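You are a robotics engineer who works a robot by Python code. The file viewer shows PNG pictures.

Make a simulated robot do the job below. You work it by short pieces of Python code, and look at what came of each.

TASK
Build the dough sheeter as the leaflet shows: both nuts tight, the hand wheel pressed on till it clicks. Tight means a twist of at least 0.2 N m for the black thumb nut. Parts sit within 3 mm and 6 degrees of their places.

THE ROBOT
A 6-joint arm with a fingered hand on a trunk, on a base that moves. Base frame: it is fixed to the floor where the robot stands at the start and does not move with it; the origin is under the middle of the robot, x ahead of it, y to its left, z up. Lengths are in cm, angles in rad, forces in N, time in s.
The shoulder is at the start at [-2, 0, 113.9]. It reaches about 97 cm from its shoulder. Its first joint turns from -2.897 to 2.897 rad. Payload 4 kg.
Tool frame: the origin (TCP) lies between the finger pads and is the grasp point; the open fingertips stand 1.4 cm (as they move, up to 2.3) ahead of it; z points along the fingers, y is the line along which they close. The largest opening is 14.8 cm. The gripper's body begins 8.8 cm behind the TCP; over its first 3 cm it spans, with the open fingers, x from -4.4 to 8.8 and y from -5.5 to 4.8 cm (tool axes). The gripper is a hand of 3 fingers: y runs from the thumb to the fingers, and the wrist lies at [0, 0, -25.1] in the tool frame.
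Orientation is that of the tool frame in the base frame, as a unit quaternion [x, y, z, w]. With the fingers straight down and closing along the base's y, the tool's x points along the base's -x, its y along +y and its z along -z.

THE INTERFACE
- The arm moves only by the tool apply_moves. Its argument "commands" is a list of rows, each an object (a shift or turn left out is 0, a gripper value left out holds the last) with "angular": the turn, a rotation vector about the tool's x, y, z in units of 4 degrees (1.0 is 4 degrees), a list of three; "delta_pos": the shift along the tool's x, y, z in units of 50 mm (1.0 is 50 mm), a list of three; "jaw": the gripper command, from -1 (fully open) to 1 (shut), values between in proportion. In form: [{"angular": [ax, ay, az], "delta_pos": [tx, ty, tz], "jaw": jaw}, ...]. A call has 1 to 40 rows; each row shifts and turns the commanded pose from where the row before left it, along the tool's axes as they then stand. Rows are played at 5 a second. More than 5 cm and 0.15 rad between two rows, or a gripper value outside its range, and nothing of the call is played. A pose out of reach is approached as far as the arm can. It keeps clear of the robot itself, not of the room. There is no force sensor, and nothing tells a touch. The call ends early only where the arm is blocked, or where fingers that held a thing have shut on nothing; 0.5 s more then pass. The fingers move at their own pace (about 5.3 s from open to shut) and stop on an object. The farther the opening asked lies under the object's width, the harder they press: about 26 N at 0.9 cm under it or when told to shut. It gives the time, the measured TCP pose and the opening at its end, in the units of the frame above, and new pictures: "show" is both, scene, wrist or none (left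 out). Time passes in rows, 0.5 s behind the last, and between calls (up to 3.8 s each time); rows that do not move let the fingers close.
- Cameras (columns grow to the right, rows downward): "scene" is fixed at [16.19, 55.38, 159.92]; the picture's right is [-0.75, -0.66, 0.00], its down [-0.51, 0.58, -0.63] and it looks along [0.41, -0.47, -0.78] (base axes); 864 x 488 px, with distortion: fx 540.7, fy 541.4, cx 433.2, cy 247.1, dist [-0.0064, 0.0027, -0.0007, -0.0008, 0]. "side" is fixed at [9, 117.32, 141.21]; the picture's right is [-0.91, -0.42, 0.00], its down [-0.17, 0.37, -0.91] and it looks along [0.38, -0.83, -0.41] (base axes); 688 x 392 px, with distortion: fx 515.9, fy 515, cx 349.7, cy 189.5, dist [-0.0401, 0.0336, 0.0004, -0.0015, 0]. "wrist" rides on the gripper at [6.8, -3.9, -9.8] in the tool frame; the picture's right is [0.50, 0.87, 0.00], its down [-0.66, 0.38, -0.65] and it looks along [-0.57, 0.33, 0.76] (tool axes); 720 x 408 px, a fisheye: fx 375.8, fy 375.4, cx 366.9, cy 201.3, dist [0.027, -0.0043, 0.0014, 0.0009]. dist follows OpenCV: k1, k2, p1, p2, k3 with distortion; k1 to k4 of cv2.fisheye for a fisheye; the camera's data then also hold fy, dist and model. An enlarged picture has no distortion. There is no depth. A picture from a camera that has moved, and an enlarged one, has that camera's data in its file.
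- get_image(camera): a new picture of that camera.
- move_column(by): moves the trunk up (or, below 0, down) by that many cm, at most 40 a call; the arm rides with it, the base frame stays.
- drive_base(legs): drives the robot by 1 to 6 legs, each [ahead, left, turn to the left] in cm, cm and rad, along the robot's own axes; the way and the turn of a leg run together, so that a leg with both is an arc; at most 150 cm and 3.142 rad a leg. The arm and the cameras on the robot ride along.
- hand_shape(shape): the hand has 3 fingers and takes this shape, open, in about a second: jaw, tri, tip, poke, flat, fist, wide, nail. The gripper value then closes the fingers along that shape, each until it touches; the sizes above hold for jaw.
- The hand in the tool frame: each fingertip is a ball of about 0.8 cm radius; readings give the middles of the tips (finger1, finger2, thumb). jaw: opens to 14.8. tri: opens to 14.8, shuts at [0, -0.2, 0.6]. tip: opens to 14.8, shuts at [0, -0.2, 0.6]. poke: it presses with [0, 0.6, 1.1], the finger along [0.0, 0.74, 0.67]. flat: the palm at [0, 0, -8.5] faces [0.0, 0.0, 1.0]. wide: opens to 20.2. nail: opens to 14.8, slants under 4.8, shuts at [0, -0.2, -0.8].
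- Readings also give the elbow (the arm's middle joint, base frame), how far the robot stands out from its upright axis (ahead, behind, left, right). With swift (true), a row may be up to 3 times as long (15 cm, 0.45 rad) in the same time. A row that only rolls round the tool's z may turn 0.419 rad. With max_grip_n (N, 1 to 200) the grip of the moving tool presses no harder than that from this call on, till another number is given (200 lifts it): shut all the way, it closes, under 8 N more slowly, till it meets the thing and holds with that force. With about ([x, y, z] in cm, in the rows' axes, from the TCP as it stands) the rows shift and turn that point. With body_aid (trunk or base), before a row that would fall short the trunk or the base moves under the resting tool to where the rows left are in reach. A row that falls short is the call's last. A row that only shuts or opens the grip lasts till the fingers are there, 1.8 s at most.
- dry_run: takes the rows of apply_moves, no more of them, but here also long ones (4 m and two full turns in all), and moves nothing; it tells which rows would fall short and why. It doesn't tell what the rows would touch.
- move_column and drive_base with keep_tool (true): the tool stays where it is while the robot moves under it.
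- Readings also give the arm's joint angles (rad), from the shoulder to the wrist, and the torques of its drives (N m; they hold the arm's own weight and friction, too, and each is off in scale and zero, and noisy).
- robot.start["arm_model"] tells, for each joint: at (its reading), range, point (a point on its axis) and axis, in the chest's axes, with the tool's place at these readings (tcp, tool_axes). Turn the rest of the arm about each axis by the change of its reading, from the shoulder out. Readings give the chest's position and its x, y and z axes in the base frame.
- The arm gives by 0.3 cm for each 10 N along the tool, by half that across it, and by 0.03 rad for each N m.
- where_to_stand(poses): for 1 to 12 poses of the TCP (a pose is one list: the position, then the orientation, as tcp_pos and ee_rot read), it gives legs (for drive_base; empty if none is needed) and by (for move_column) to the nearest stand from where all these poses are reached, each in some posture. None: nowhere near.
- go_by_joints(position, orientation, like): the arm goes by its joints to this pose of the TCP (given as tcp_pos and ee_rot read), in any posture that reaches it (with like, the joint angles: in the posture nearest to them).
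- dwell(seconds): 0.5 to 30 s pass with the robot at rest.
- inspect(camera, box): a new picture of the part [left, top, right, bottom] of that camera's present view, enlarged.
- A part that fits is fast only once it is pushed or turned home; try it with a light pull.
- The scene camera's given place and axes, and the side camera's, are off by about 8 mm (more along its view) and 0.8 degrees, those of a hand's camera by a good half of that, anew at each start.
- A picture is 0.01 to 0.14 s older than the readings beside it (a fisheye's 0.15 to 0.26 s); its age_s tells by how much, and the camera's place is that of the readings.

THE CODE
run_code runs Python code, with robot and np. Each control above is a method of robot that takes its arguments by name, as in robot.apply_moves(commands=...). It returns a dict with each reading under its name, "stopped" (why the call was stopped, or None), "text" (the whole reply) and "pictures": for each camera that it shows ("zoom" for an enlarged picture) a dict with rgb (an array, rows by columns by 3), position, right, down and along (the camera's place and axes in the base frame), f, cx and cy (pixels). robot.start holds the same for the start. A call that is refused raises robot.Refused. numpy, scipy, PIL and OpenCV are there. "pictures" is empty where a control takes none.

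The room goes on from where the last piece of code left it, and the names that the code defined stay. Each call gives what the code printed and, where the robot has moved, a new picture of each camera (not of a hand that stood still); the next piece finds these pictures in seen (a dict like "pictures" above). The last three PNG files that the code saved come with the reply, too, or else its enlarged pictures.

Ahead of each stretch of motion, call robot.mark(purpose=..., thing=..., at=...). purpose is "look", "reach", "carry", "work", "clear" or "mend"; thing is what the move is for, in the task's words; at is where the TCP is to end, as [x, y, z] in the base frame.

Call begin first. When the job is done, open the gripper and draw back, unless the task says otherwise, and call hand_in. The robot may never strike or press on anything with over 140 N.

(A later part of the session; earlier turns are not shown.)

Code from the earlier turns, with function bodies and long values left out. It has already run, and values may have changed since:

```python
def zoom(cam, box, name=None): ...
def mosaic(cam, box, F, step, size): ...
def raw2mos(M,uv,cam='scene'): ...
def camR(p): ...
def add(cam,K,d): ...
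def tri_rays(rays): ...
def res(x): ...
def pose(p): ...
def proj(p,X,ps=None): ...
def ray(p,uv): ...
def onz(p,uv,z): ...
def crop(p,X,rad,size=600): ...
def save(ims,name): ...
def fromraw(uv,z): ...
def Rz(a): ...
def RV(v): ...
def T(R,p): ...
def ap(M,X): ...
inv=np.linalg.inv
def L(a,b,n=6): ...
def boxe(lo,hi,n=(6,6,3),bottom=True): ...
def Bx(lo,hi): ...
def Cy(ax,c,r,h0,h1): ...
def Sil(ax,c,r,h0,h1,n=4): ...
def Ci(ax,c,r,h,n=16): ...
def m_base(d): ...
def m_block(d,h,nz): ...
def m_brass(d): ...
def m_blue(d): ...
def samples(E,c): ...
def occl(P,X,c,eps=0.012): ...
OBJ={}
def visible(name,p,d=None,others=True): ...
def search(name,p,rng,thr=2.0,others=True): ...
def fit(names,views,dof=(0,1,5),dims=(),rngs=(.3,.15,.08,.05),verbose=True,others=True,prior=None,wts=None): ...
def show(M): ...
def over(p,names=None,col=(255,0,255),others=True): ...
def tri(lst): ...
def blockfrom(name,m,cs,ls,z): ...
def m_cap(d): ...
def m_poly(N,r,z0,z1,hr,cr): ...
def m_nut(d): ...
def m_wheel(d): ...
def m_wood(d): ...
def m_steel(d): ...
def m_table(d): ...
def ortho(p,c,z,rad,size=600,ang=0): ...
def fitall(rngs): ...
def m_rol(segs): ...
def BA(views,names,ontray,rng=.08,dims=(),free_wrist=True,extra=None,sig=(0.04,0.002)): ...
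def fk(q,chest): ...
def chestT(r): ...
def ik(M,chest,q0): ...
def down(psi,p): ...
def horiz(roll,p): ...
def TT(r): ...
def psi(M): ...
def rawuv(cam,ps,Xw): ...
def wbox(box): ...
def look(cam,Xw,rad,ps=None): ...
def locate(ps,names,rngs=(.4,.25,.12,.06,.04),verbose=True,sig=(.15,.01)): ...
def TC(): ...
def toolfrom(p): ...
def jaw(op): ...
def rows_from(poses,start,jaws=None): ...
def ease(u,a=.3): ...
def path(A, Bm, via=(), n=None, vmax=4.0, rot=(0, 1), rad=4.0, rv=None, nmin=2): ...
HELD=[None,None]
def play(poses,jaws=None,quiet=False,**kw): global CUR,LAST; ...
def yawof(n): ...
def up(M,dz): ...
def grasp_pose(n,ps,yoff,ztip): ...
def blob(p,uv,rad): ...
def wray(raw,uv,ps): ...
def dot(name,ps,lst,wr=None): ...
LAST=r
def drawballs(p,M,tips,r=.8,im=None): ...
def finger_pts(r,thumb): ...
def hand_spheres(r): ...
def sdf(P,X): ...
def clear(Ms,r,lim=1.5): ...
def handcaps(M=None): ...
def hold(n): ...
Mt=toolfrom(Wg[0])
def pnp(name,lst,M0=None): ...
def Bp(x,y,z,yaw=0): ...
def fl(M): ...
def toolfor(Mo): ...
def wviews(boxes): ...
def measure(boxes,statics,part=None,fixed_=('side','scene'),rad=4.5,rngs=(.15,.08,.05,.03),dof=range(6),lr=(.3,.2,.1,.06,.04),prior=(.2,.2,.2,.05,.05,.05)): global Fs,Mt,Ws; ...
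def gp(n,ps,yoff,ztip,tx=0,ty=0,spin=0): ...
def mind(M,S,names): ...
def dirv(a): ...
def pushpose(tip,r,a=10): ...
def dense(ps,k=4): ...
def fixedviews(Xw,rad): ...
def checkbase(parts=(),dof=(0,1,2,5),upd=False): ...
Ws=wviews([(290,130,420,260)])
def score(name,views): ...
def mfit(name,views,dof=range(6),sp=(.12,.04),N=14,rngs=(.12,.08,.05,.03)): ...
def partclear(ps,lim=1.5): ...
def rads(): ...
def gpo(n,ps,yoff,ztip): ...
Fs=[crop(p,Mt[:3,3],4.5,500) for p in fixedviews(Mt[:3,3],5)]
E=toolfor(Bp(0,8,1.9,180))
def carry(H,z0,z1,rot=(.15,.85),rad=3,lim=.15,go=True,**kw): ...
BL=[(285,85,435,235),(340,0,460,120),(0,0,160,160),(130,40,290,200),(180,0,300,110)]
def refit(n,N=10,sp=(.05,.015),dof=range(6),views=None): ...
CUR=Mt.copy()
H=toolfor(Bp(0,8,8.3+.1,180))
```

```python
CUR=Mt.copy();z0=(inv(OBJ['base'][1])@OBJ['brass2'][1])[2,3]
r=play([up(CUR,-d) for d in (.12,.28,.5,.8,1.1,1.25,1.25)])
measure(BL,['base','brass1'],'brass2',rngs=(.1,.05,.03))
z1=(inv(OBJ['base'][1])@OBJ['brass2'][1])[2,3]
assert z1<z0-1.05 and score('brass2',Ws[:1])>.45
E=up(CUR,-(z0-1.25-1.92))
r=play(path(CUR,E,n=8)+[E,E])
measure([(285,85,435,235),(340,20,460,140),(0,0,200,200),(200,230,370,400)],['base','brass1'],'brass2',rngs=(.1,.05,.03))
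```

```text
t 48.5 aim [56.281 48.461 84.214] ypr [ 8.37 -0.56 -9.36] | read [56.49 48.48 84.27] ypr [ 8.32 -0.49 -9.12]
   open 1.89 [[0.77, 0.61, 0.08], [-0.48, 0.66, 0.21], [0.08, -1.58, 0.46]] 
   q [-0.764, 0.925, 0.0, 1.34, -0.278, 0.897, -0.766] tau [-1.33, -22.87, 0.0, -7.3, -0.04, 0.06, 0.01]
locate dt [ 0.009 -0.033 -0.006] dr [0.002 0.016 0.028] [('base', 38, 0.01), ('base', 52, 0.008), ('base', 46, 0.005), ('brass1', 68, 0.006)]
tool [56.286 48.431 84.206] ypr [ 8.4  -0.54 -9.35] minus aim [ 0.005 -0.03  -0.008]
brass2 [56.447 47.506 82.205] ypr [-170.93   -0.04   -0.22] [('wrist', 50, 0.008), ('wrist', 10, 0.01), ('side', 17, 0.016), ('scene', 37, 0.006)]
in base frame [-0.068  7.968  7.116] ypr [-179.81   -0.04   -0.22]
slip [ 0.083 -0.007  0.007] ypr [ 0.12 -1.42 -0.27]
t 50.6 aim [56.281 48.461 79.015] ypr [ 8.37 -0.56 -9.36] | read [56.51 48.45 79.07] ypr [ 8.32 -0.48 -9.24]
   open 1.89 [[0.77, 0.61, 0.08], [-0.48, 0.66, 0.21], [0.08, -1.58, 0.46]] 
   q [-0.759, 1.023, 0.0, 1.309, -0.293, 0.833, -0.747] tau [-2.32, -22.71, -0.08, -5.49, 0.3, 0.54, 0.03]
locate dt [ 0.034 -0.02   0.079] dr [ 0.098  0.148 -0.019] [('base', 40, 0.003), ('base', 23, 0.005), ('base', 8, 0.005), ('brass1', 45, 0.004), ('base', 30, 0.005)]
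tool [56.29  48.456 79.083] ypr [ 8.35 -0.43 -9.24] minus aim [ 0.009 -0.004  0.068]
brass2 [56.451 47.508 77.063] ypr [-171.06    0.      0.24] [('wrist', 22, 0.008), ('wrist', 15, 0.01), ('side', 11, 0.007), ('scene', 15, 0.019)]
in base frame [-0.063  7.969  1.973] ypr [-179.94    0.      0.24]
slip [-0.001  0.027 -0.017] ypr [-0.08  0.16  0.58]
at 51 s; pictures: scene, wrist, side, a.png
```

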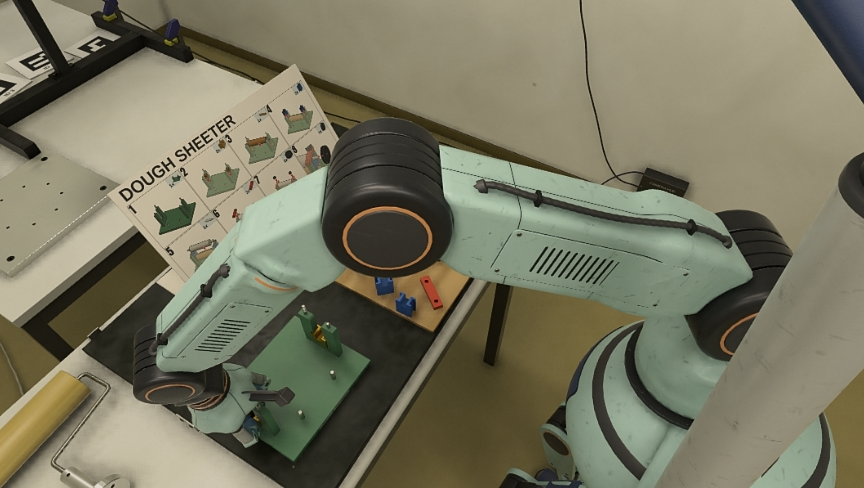

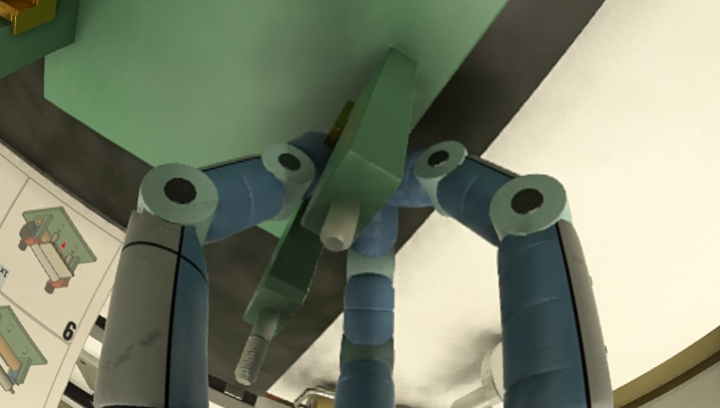

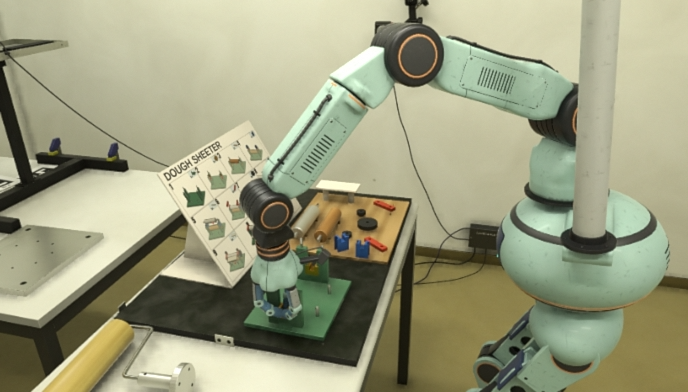

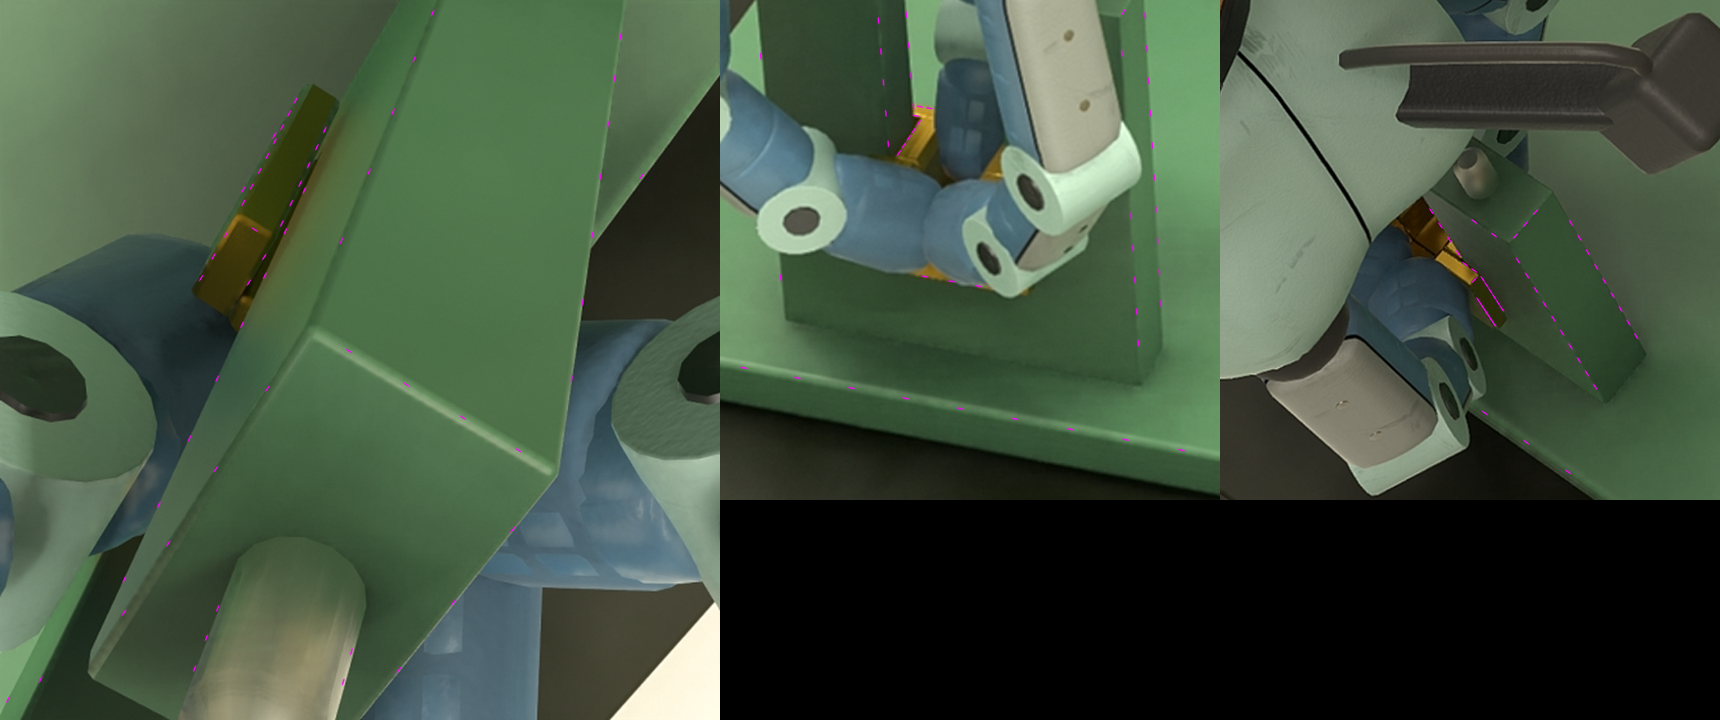

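```python
HELD[:]=[None,None];OBJ['brass2'][1]=Bp(0,8,1.9,180)
def goto(H,z0,z1,r_,op0=None,rot=(.3,.85),rad=3,lim=.25,thing='',at=None,prev='',**kw):
    ps=path(CUR,H,via=[[*CUR[:2,3],z0],[*H[:2,3],z1]],rot=rot,rad=rad,**kw)
    c=clear(dense(ps),r_);print(len(ps),c);assert not c or min(v[0] for v in c.values())>lim
    if op0:
        robot.mark(purpose='clear',thing=prev,at=[*fl(CUR)[:2],z0]);play([CUR],jaw(op0),quiet=True)
    robot.mark(purpose='reach',thing=thing,at=fl(H if at is None else at))
    return play(ps+[H,H],jaw(2*(r_-.8)))
G=grasp_pose('wood',yawof('wood')-90,.95,1.45);print(clear([up(G,z) for z in (0,1,2,3)],4.1))
r=goto(up(G,2.6),91.5,88.5,4.1,op0=4.2,thing='wooden roller',at=G,prev='second brass bearing block')
```

```text
{'wood': (0.4, 'f1'), 'steel': (0.49, 'f1')}
23 {'base': (1.42, 'f2'), 'brass2': (1.49, 'th'), 'wood': (1.13, 'f1')}
t 57.0 aim [67.808  8.726 79.376] ypr [-79.94   0.     0.  ] | read [67.74  8.45 79.03] ypr [-80.02   0.03  -0.32]
   open 6.63 [[3.53, 1.94, 0.52], [-3.59, 2.15, 0.48], [0.06, -4.14, 0.63]] 
   q [0.024, 0.888, 0.0, 1.545, 0.007, 0.597, -0.204] tau [0.51, -22.81, -0.08, -5.81, 0.05, -0.05, 0.05]
at 57 s; pictures: scene, wrist, side
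```

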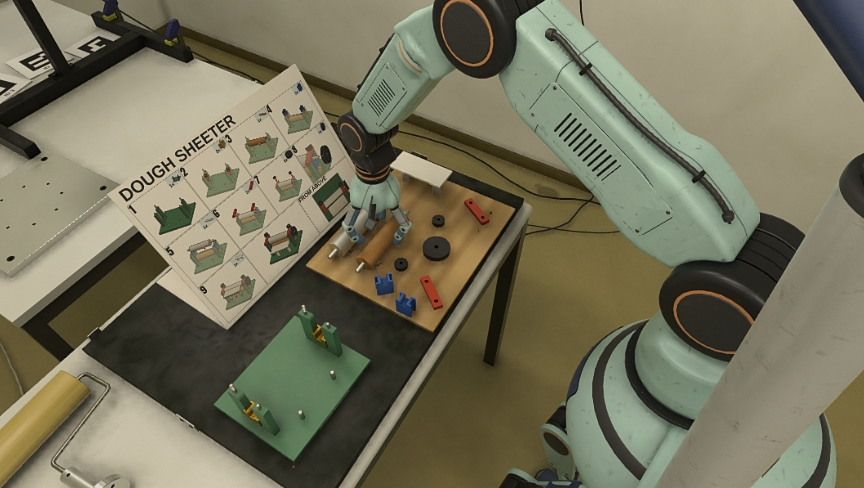

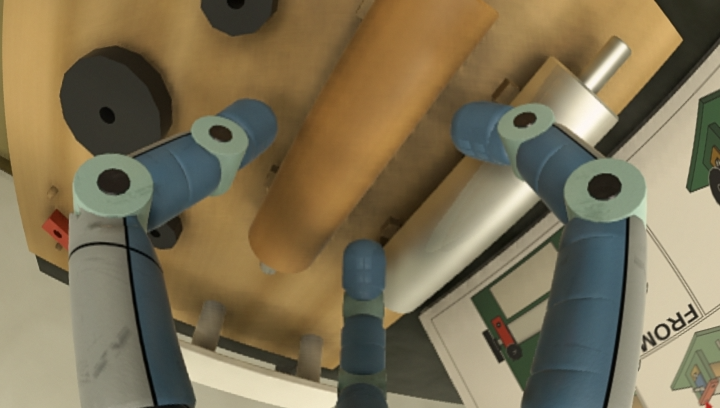

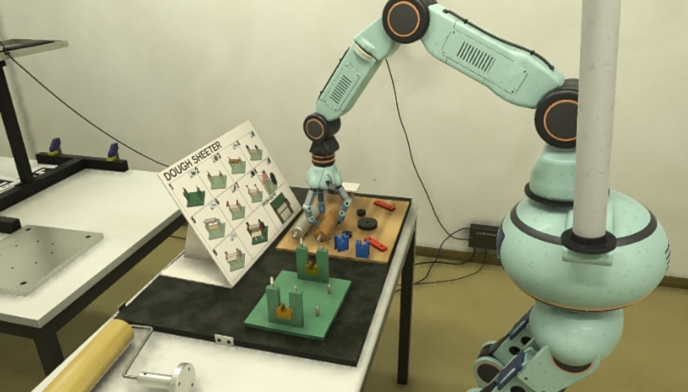

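```python
vs=checkbase(['brass1','brass2'])
Tb0=OBJ['table'][1].copy();fit('table',fixedviews(Tb0[:3,3]+[0,0,3],7),rngs=(.1,.05));print('table moved',show(inv(Tb0)@OBJ['table'][1]));OBJ['table'][1]=Tb0
measure([(230,0,520,290),(50,35,180,165),(180,0,290,110),(520,20,650,150),(180,280,340,408)],['wood','steel','wheel','nut1','table'],lr=(.45,.3,.2,.1,.05))
CUR=Mt.copy();ps=path(CUR,G,via=[G[:3,3]+[0,0,1.5]],n=4);c=clear(dense(ps),4.1);print(c);assert min(v[0] for v in c.values())>.3
r=play(ps+[G,G,G],[None]*5+[1,1],max_grip_n=14)
```

```text
base [57.752 39.637 75.089] ypr [8.88 0.   0.  ] [('scene', 96, 0.009), ('side', 135, 0.008), ('scene', 114, 0.008), ('side', 147, 0.011)]
base moved [ 0.007 -0.008  0.   ] ypr [0.01 0.   0.  ]
brass1 [58.953 31.687 77.001] ypr [-171.08    0.      0.  ] [('scene', 62, 0.008), ('side', 68, 0.01), ('side', 26, 0.006)]
   brass1 in base [-0.04  -8.041  1.911] ypr [-179.96    0.      0.  ]
brass2 [56.472 47.504 77.044] ypr [-171.56    0.      0.  ] [('scene', 64, 0.012), ('side', 68, 0.011)]
   brass2 in base [-0.049  7.97   1.955] ypr [179.56   0.     0.  ]
table [72.597 -9.2   74.726] ypr [-79.86   0.     0.  ] [('scene', 104, 0.005), ('side', 116, 0.034)]
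table moved [-0.002  0.004  0.   ] ypr [0.01 0.   0.  ]
locate dt [-0.132 -0.008 -0.226] dr [ 0.024  0.46  -0.098] [('wood', 47, 0.01), ('steel', 22, 0.004), ('nut1', 31, 0.011), ('wheel', 75, 0.009), ('wheel', 3, 0.003), ('nut1', 46, 0.01), ('steel', 65, 0.015), ('table', 91, 0.01)]
tool [67.587  8.714 79.108] ypr [-80.04   0.1   -0.45] minus aim [-0.221 -0.012 -0.268]
{'wood': (0.38, 'f2'), 'steel': (0.49, 'f1')}
t 61.9 aim [67.808  8.726 76.776] ypr [-79.94   0.     0.  ] | read [67.88  8.46 76.92] ypr [-80.18   0.4    0.12]
   open 3.88 [[1.0, 0.9, 0.23], [-0.58, 0.74, 0.27], [0.03, -3.69, 0.62]] 
   q [0.028, 0.937, 0.0, 1.524, 0.019, 0.562, -0.218] tau [0.73, -23.6, 0.08, -6.41, 0.07, -0.02, 0.04]
at 62 s; pictures: scene, wrist, side, a.png
```

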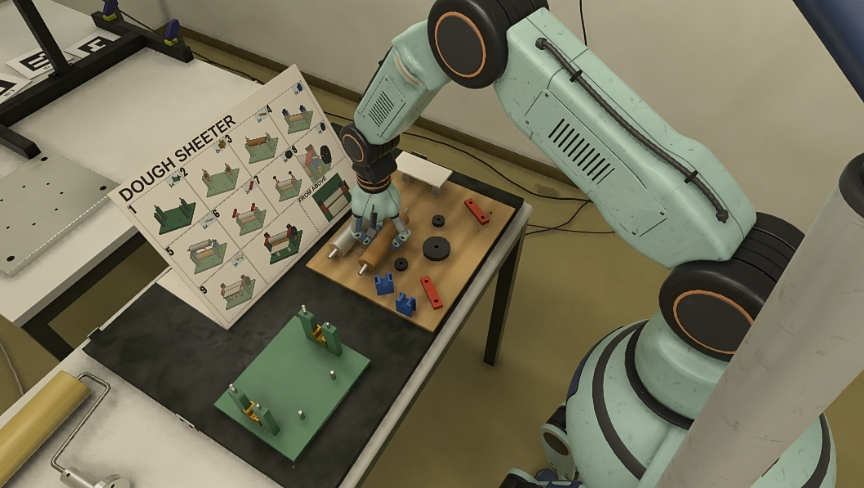

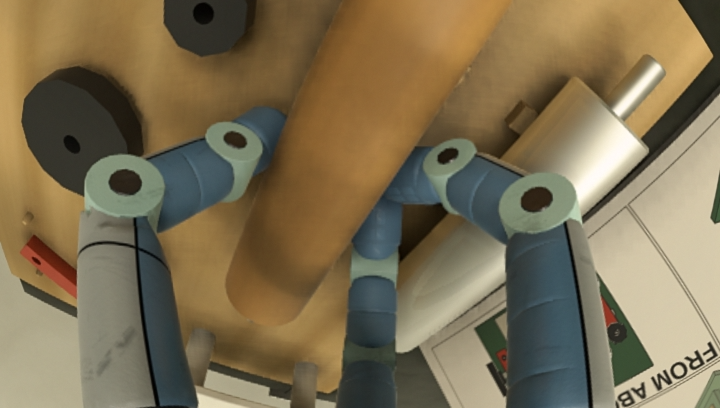

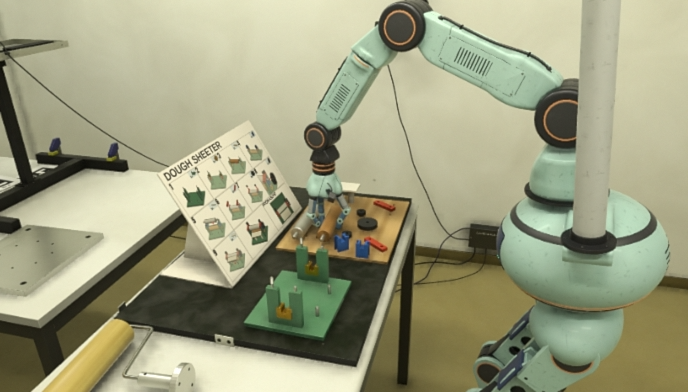

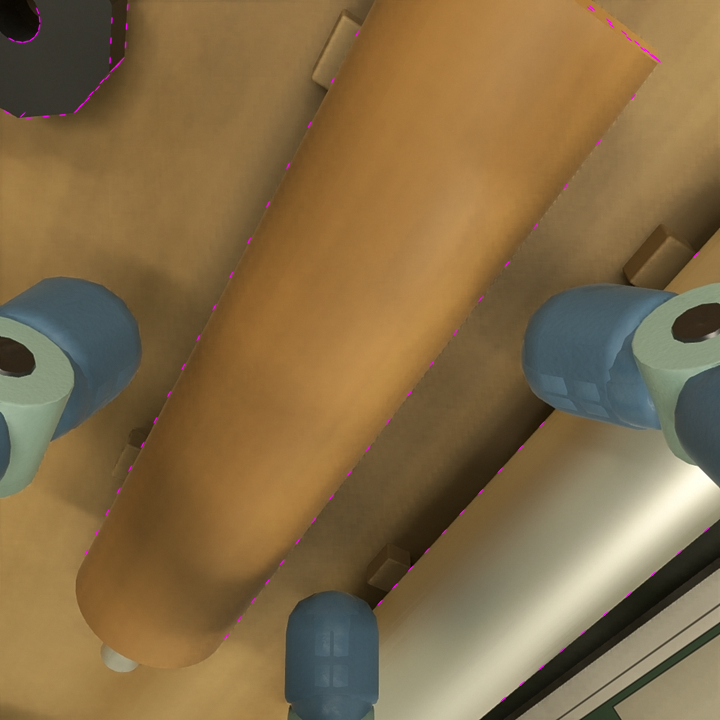

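```python
measure([(200,0,530,330),(15,55,150,190),(150,0,270,120),(540,40,680,180),(170,300,330,408)],['steel','wheel','nut1','table'])
OBJ['wood'][1]=T(OBJ['wood'][1][:3,:3],ap(Mt,[0,-1.43,0.1]))
def rollerviews(n):
    global Fs
    Fs=[]
    for c in ('scene','side'):
        for s in (-1,1): Fs.append(crop(look(c,ap(OBJ[n][1],[0,s*6.5,0]),6),ap(OBJ[n][1],[0,s*6.5,0]),5.5,500))
    for p in Fs: p['caps']=handcaps(Mt)+[(ap(Mt,[0,0,-12]),ap(Mt,[0,0,-26]),4.8),(ap(Mt,[4,-2.3,-11]),ap(Mt,[7.6,-4.4,-11]),1.8)]
def fitroller(n,N=6,sp=(.12,.02)):
    rollerviews(n);mfit(n,Ws[:1]+Fs,range(6),N=N,sp=sp,rngs=(.25,.15,.08,.05));M=OBJ[n][1];y=M[:3,1];x=np.cross(y,[0,0,1]);x/=np.linalg.norm(x);OBJ[n][1]=T(np.c_[x,y,np.cross(x,y)],M[:3,3])
    print('world',show(OBJ[n][1]),'in base',show(inv(OBJ['base'][1])@OBJ[n][1]));print(ap(inv(OBJ[n][1])@Mt,LAST['fingertips']))
    if HELD[0]==n: HELD[1]=inv(Mt)@OBJ[n][1]
    save([over(p) for p in Fs],'h.png');save([over(Ws[0])],'a.png')
fitroller('wood')
```

```text
locate dt [-0.004 -0.054  0.   ] dr [ 0.351  0.116 -0.067] [('steel', 14, 0.002), ('nut1', 38, 0.008), ('table', 3, 0.003), ('wheel', 67, 0.006), ('nut1', 54, 0.007), ('steel', 66, 0.008), ('table', 58, 0.009)]
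tool [67.777  8.726 76.728] ypr [-80.     0.37  -0.05] minus aim [-0.031  0.    -0.047]
scores [0.5 0.5 0.5 0.5 0.5 0.5]
wood [66.303  8.867 77.093] ypr [13.41 -5.77 -1.41] [('wrist', 36, 0.015), ('scene', 9, 0.011), ('scene', 73, 0.015), ('side', 30, 0.005), ('side', 77, 0.007)]
world [66.303  8.867 77.093] ypr [13.27  0.   -1.4 ] in base [  3.709 -31.73    2.004] ypr [ 4.4  0.  -1.4]
[[ 2.357  0.488 -0.578]
 [ 2.107 -1.079 -0.666]
 [-2.281 -0.206 -0.987]]
at 62 s; pictures: h.png, a.png
```

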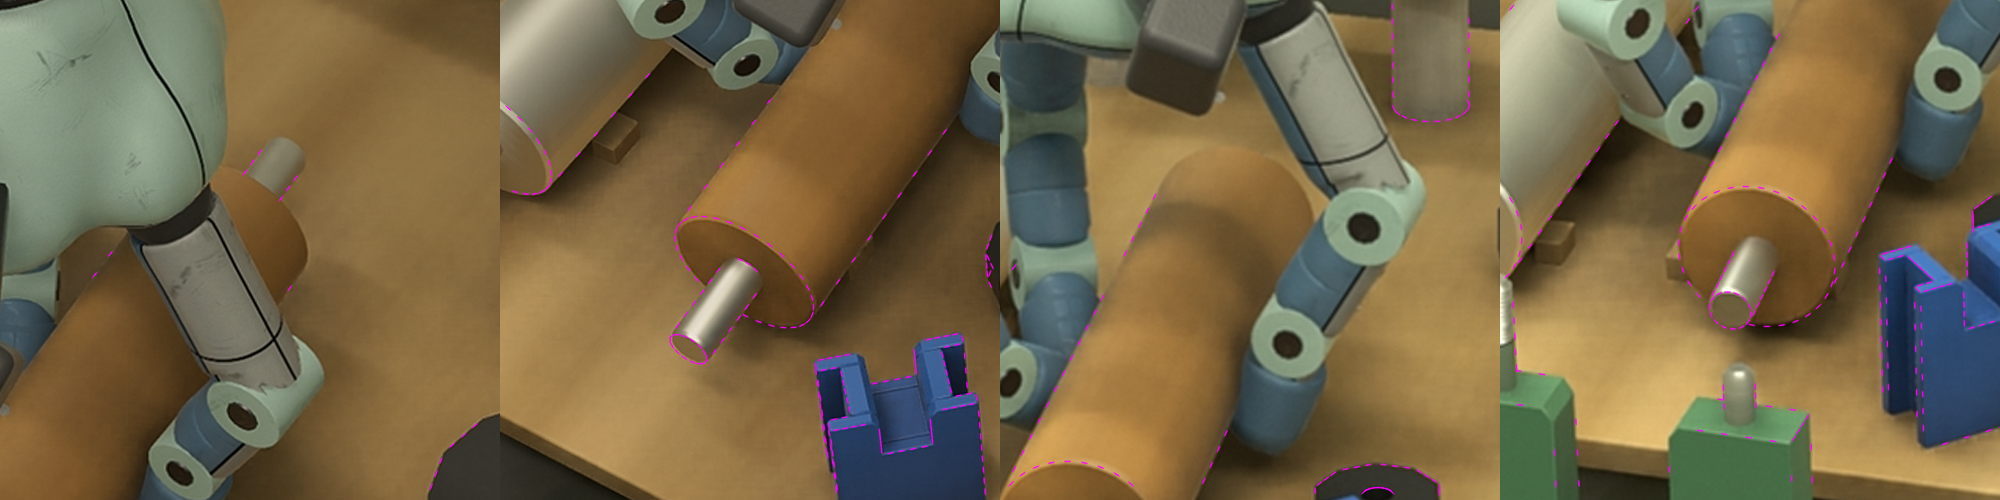

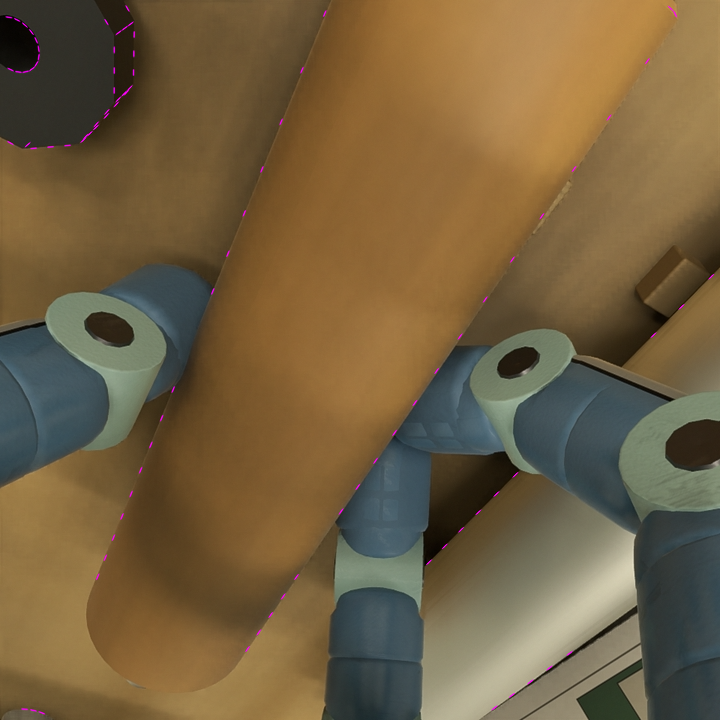

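```python
CUR=Mt.copy();HELD[:]=['wood',inv(CUR)@OBJ['wood'][1]]
H=toolfor(Bp(0,0,10.5));E=toolfor(Bp(0,0,3.6));print(clear([up(E,z) for z in range(7)],rads()),clear([up(E,z) for z in range(7)],4.3))
robot.mark(purpose='carry',thing='wooden roller',at=fl(E))
r=carry(H,88,90)
```

```text
{} {'base': (0.39, 'f2')}
17 hand {} part {'base': (0.9, 63, 64)}
t 65.8 aim [59.2   39.4   85.212] ypr [-84.4    1.76  -0.13] | read [59.42 39.25 85.19] ypr [-84.57   1.54  -0.01]
   open 3.87 [[0.99, 0.71, 0.2], [-0.57, 0.77, 0.18], [0.09, -3.7, 0.58]] 
   q [-0.541, 0.771, 0.0, 1.6, -0.061, 0.654, 0.49] tau [-1.3, -22.61, 0.1, -7.16, 0.09, 0.03, 0.06]
at 66 s; pictures: scene, wrist, side
```

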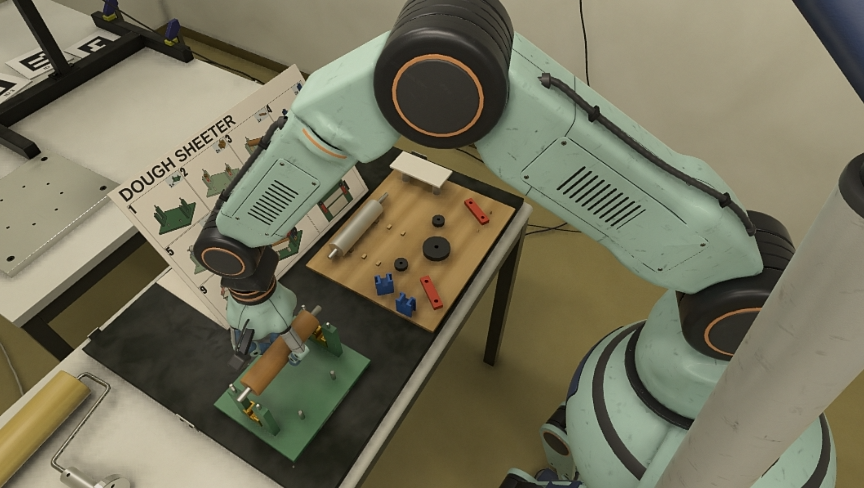

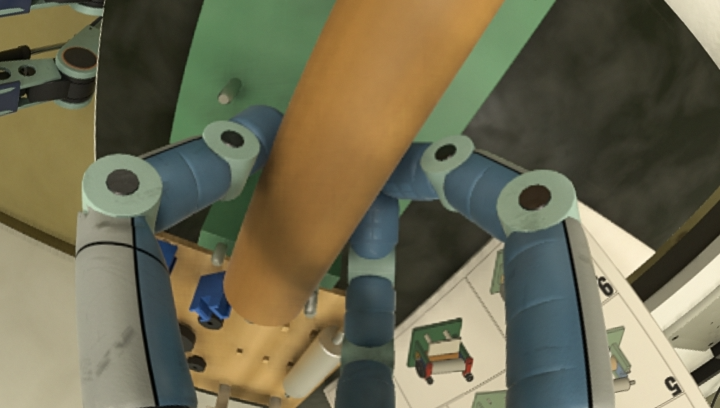

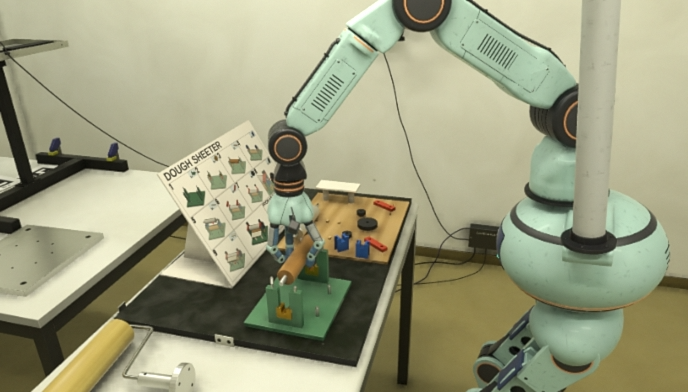

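```python
BR=[(200,0,530,330),(160,0,300,140),(160,170,340,350),(400,0,570,170),(270,260,400,400)]
measure(BR,['base','blue1','steel'])
OBJ['wood'][1]=Mt@HELD[1];fitroller('wood',N=3,sp=(.05,.005))
```

```text
locate dt [ 0.04  -0.009 -0.017] dr [-0.216 -0.195 -0.146] [('base', 43, 0.009), ('blue1', 78, 0.011), ('steel', 8, 0.025), ('base', 17, 0.008), ('base', 23, 0.005), ('blue1', 78, 0.008), ('steel', 24, 0.004), ('base', 10, 0.004), ('base', 6, 0.007), ('steel', 42, 0.004)]
tool [59.258 39.342 85.234] ypr [-84.54   1.53   0.04] minus aim [ 0.058 -0.058  0.021]
scores [0.63 0.62 0.61]
wood [57.677 39.647 85.653] ypr [ 8.8   1.62 -1.43] [('wrist', 33, 0.002), ('scene', 34, 0.01), ('scene', 76, 0.01), ('side', 18, 0.012), ('side', 79, 0.013)]
world [57.677 39.647 85.653] ypr [ 8.84  0.   -1.43] in base [-0.065  0.013 10.564] ypr [-0.04  0.   -1.43]
[[ 2.283  0.422 -0.583]
 [ 2.251 -1.138 -0.643]
 [-2.171 -0.196 -1.005]]
at 66 s; pictures: h.png, a.png
```

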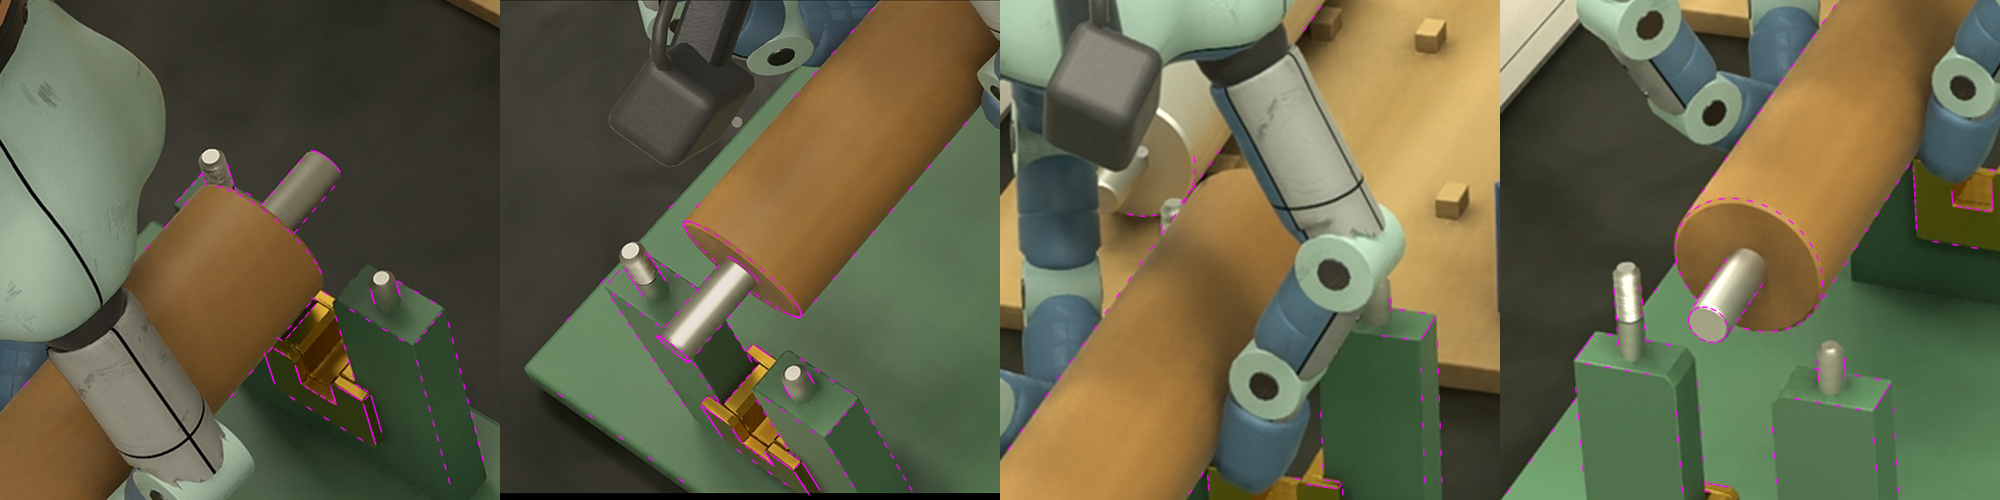

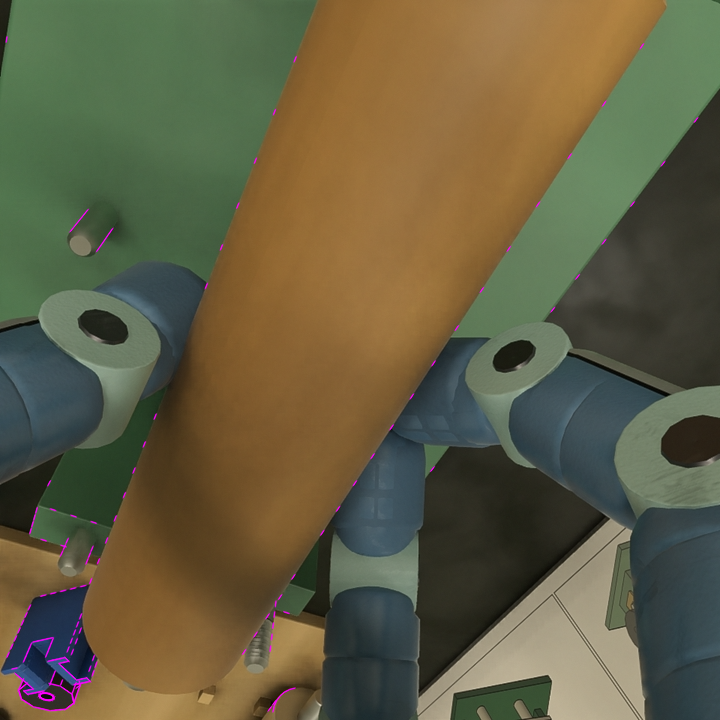

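```python
CUR=Mt.copy();H=toolfor(Bp(-.04,-.02,6.3));ps=path(CUR,H,n=6,rot=(0,.6));print(partclear(dense(ps)))
r=play(ps+[H,H])
measure(BR,['base','blue1','steel'])
OBJ['wood'][1]=Mt@HELD[1];fitroller('wood',N=3,sp=(.05,.005))
```

```text
{'base': (0.52, 23, 24), 'brass1': (0.41, 23, 24), 'brass2': (0.35, 23, 24)}
t 67.5 aim [59.287 39.325 80.956] ypr [-84.51   2.95  -0.04] | read [59.45 39.21 80.98] ypr [-84.57   2.91   0.14]
   open 3.87 [[0.99, 0.71, 0.2], [-0.57, 0.77, 0.18], [0.09, -3.7, 0.58]] 
   q [-0.527, 0.852, 0.0, 1.59, -0.026, 0.574, 0.45] tau [-1.24, -23.37, 0.11, -6.19, 0.1, -0.14, 0.05]
locate dt [-0.032  0.128  0.036] dr [-0.07  -0.046 -0.08 ] [('base', 19, 0.005), ('base', 9, 0.006), ('base', 17, 0.008), ('blue1', 16, 0.003), ('base', 15, 0.003), ('base', 16, 0.005), ('steel', 13, 0.01)]
tool [59.254 39.435 81.003] ypr [-84.59   2.88  -0.  ] minus aim [-0.033  0.11   0.047]
scores [0.68 0.68 0.68]
wood [57.677 39.687 81.453] ypr [ 8.74  0.36 -0.15] [('wrist', 33, 0.005), ('scene', 30, 0.007), ('scene', 63, 0.017), ('side', 17, 0.002), ('side', 53, 0.005)]
world [57.677 39.687 81.453] ypr [ 8.74  0.   -0.15] in base [-0.059  0.052  6.364] ypr [-0.13  0.   -0.15]
[[ 2.287  0.468 -0.599]
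 [ 2.256 -1.092 -0.662]
 [-2.167 -0.153 -1.025]]
at 68 s; pictures: scene, wrist, side, h.png, a.png
```

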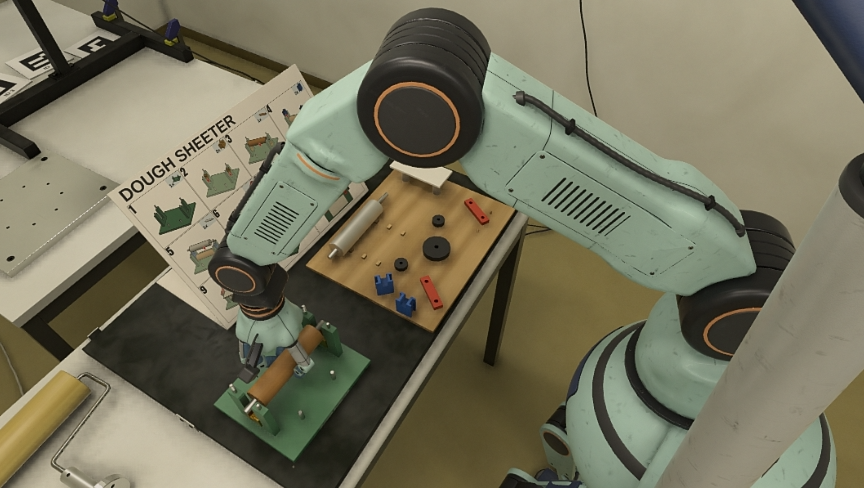

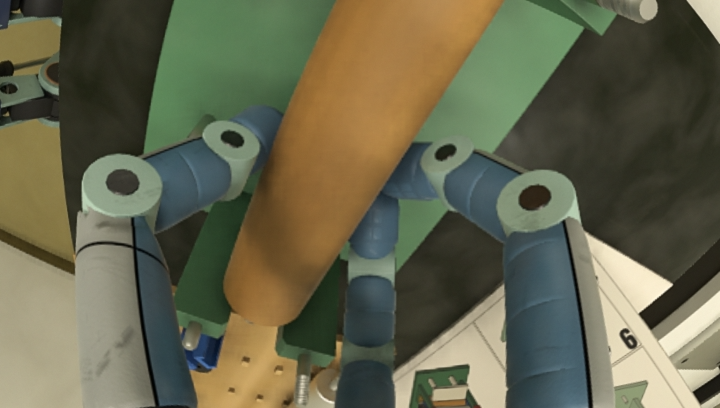

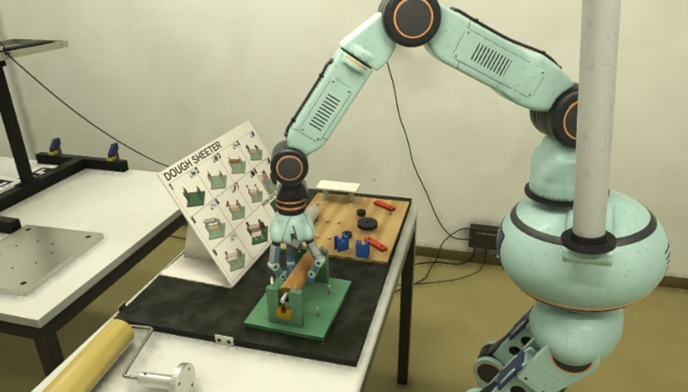

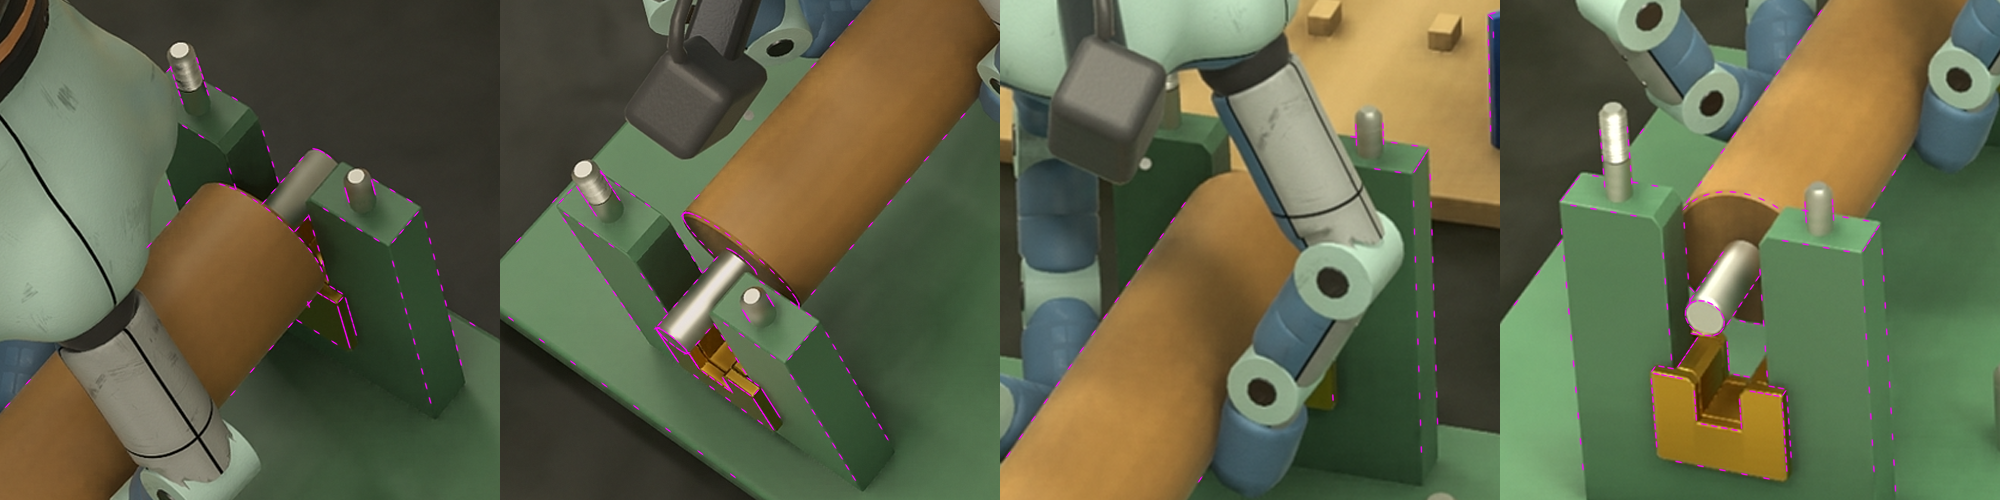

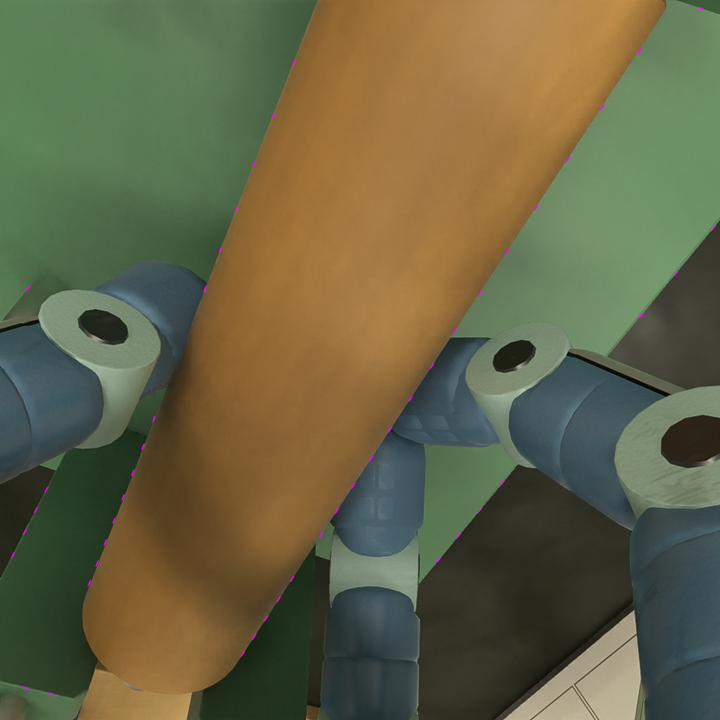

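```python
CUR=Mt.copy()
ps=[toolfor(Bp(-.04,-.03,z)) for z in (6.25,6.0,5.6,5.2,4.85,4.55,4.25,3.95,3.7,3.62,3.62,3.62)]
r=play(ps)
measure(BR,['base','blue1','steel'])
OBJ['wood'][1]=Mt@HELD[1];fitroller('wood',N=3,sp=(.05,.005))
```

```text
t 70.0 aim [59.285 39.361 78.257] ypr [-84.46   3.03  -0.01] | read [59.41 39.17 78.31] ypr [-84.33   3.25  -0.16]
   open 3.92 [[0.99, 0.71, 0.2], [-0.57, 0.77, 0.18], [0.09, -3.7, 0.58]] 
   q [-0.52, 0.909, 0.0, 1.569, -0.009, 0.541, 0.422] tau [-1.23, -23.11, 0.26, -5.81, 0.15, 0.01, 0.05]
locate dt [ 0.04   0.027 -0.   ] dr [0.24  0.125 0.078] [('base', 4, 0.009), ('base', 11, 0.003), ('base', 5, 0.001), ('base', 9, 0.003)]
tool [59.311 39.436 78.223] ypr [-84.39   3.28  -0.11] minus aim [ 0.026  0.075 -0.035]
scores [0.67 0.67 0.67]
wood [57.75  39.571 78.684] ypr [  9.14 -23.48  -0.41] [('wrist', 36, 0.007), ('scene', 25, 0.011), ('scene', 43, 0.017), ('side', 15, 0.003), ('side', 43, 0.009)]
world [57.75  39.571 78.684] ypr [ 8.98  0.   -0.37] in base [-0.005 -0.073  3.594] ypr [ 0.1   0.   -0.37]
[[ 2.288  0.583 -0.601]
 [ 2.257 -0.976 -0.681]
 [-2.166 -0.031 -1.028]]
at 70 s; pictures: scene, wrist, side, h.png, a.png
```

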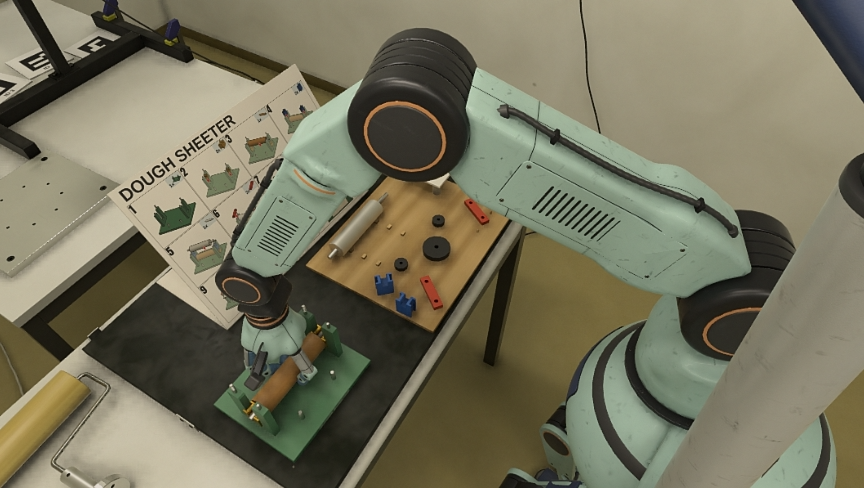

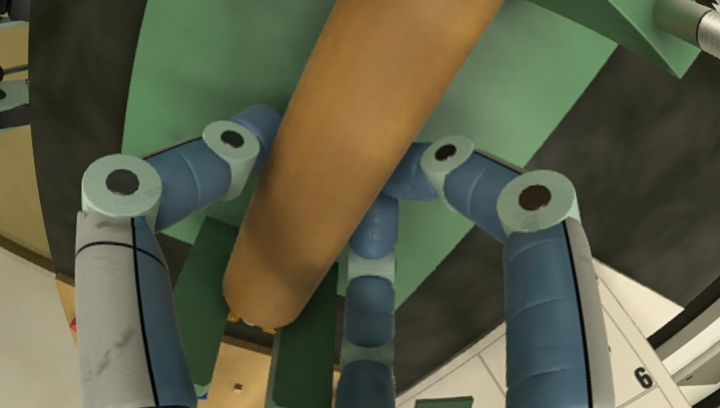

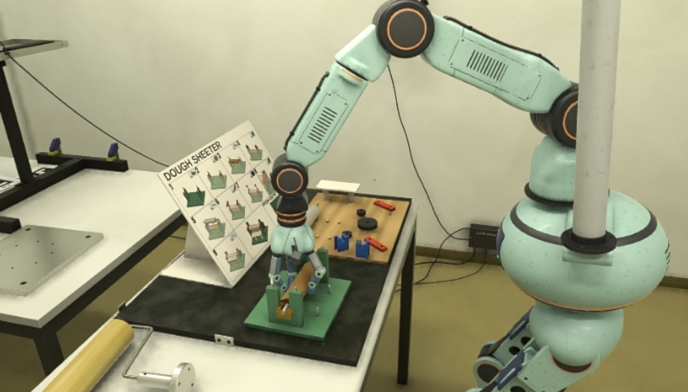

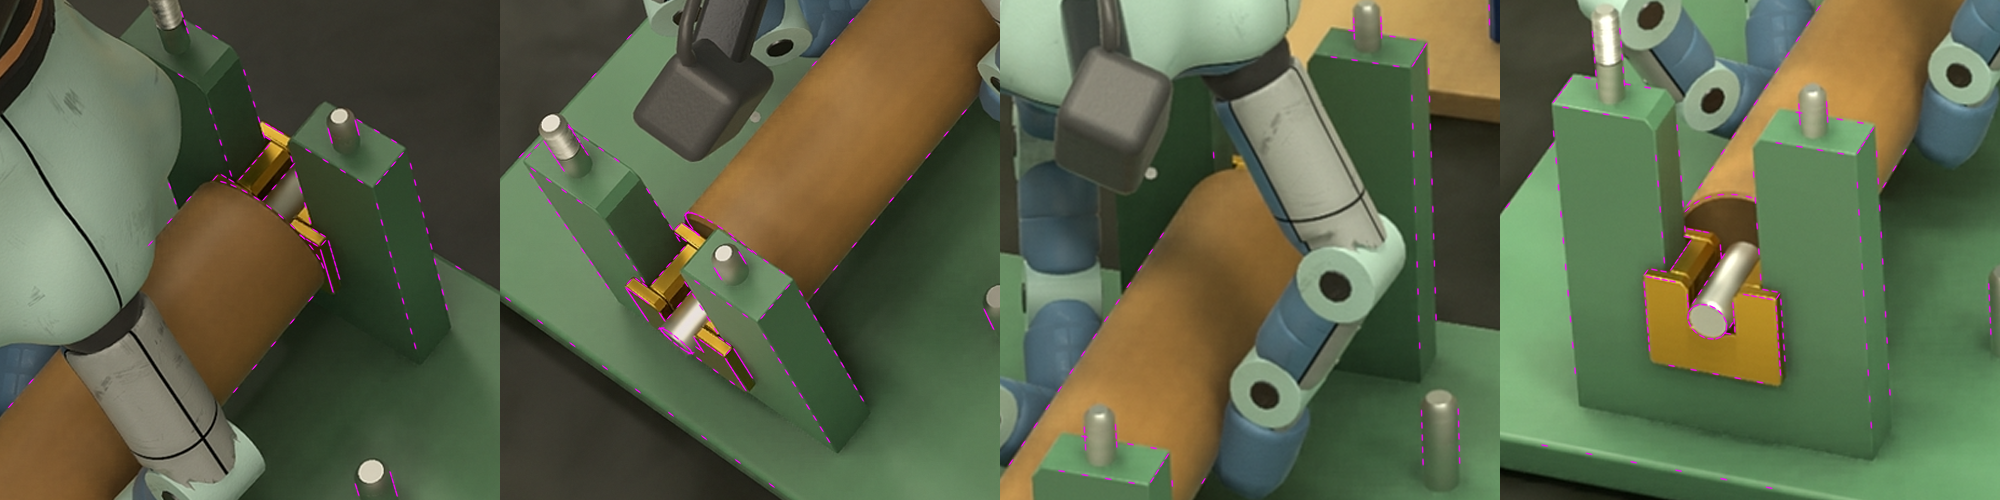

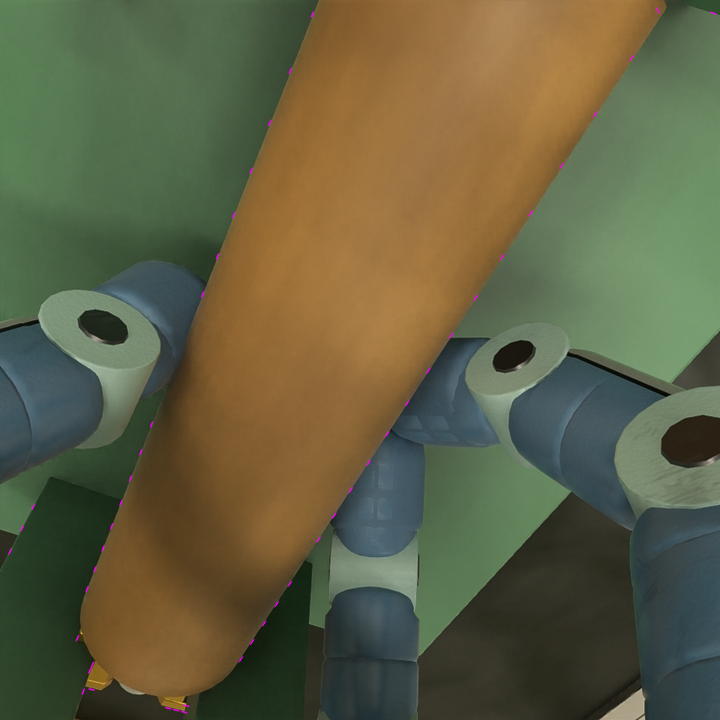

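```python
HELD[:]=[None,None];OBJ['wood'][1]=Bp(-.03,-.05,3.61)
G=grasp_pose('blue2',yawof('blue2'),.63,3.25);print(clear([up(G,z) for z in (0,1,2,3)],3.0))
H=up(G,1.6);p0=CUR[:3,3];bx=OBJ['base'][1][:3,0]
ps=path(CUR,H,via=[p0-.3*bx+[0,.15,.6],p0-.3*bx+[0,.3,13],[*H[:2,3],89.5]],rot=(.25,.92),rad=2.5)
dn=dense(ps);print(len(ps),clear(dn[:30],4.3),clear(dn[24:],3.0),clear(dn[:60],4.3))
assert min(v[0] for v in clear(dn[:60],4.3).values())>.25
robot.mark(purpose='clear',thing='wooden roller',at=fl(up(CUR,12)));play([CUR],jaw(7.0))
robot.mark(purpose='reach',thing='blue bearing block',at=fl(G))
r=play(ps+[H,H],[None]*6+[jaw(4.4)]*(len(ps)-4))
```

```text
{'blue2': (0.71, 'th')}
21 {'base': (0.28, 'f2'), 'wood': (0.35, 'th')} {'blue2': (1.0, 'th')} {'base': (0.28, 'f2'), 'wood': (0.35, 'th')}
t 71.4 aim [59.285 39.361 78.257] ypr [-84.46   3.03  -0.01] | read [59.4  39.17 78.31] ypr [-84.17   3.34  -0.24]
   open 7.08 [[3.69, 1.98, 0.52], [-3.67, 2.19, 0.58], [0.0, -4.39, 0.61]] 
   q [-0.52, 0.911, 0.0, 1.567, -0.009, 0.541, 0.421] tau [-0.99, -21.99, -0.16, -6.18, 0.13, -0.1, 0.03]
t 76.1 aim [53.046 17.598 80.176] ypr [12.35  0.    0.  ] | read [53.19 17.48 80.12] ypr [12.52  0.1   0.13]
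   open 4.4 [[2.59, 1.51, 0.61], [-2.49, 1.55, 0.66], [0.01, -3.05, 0.51]] 
   q [-0.176, 0.675, 0.0, 2.082, -0.07, 0.271, -1.548] tau [-0.09, -18.41, 0.09, -3.83, 0.01, -0.06, 0.07]
at 76 s; pictures: scene, wrist, side
```

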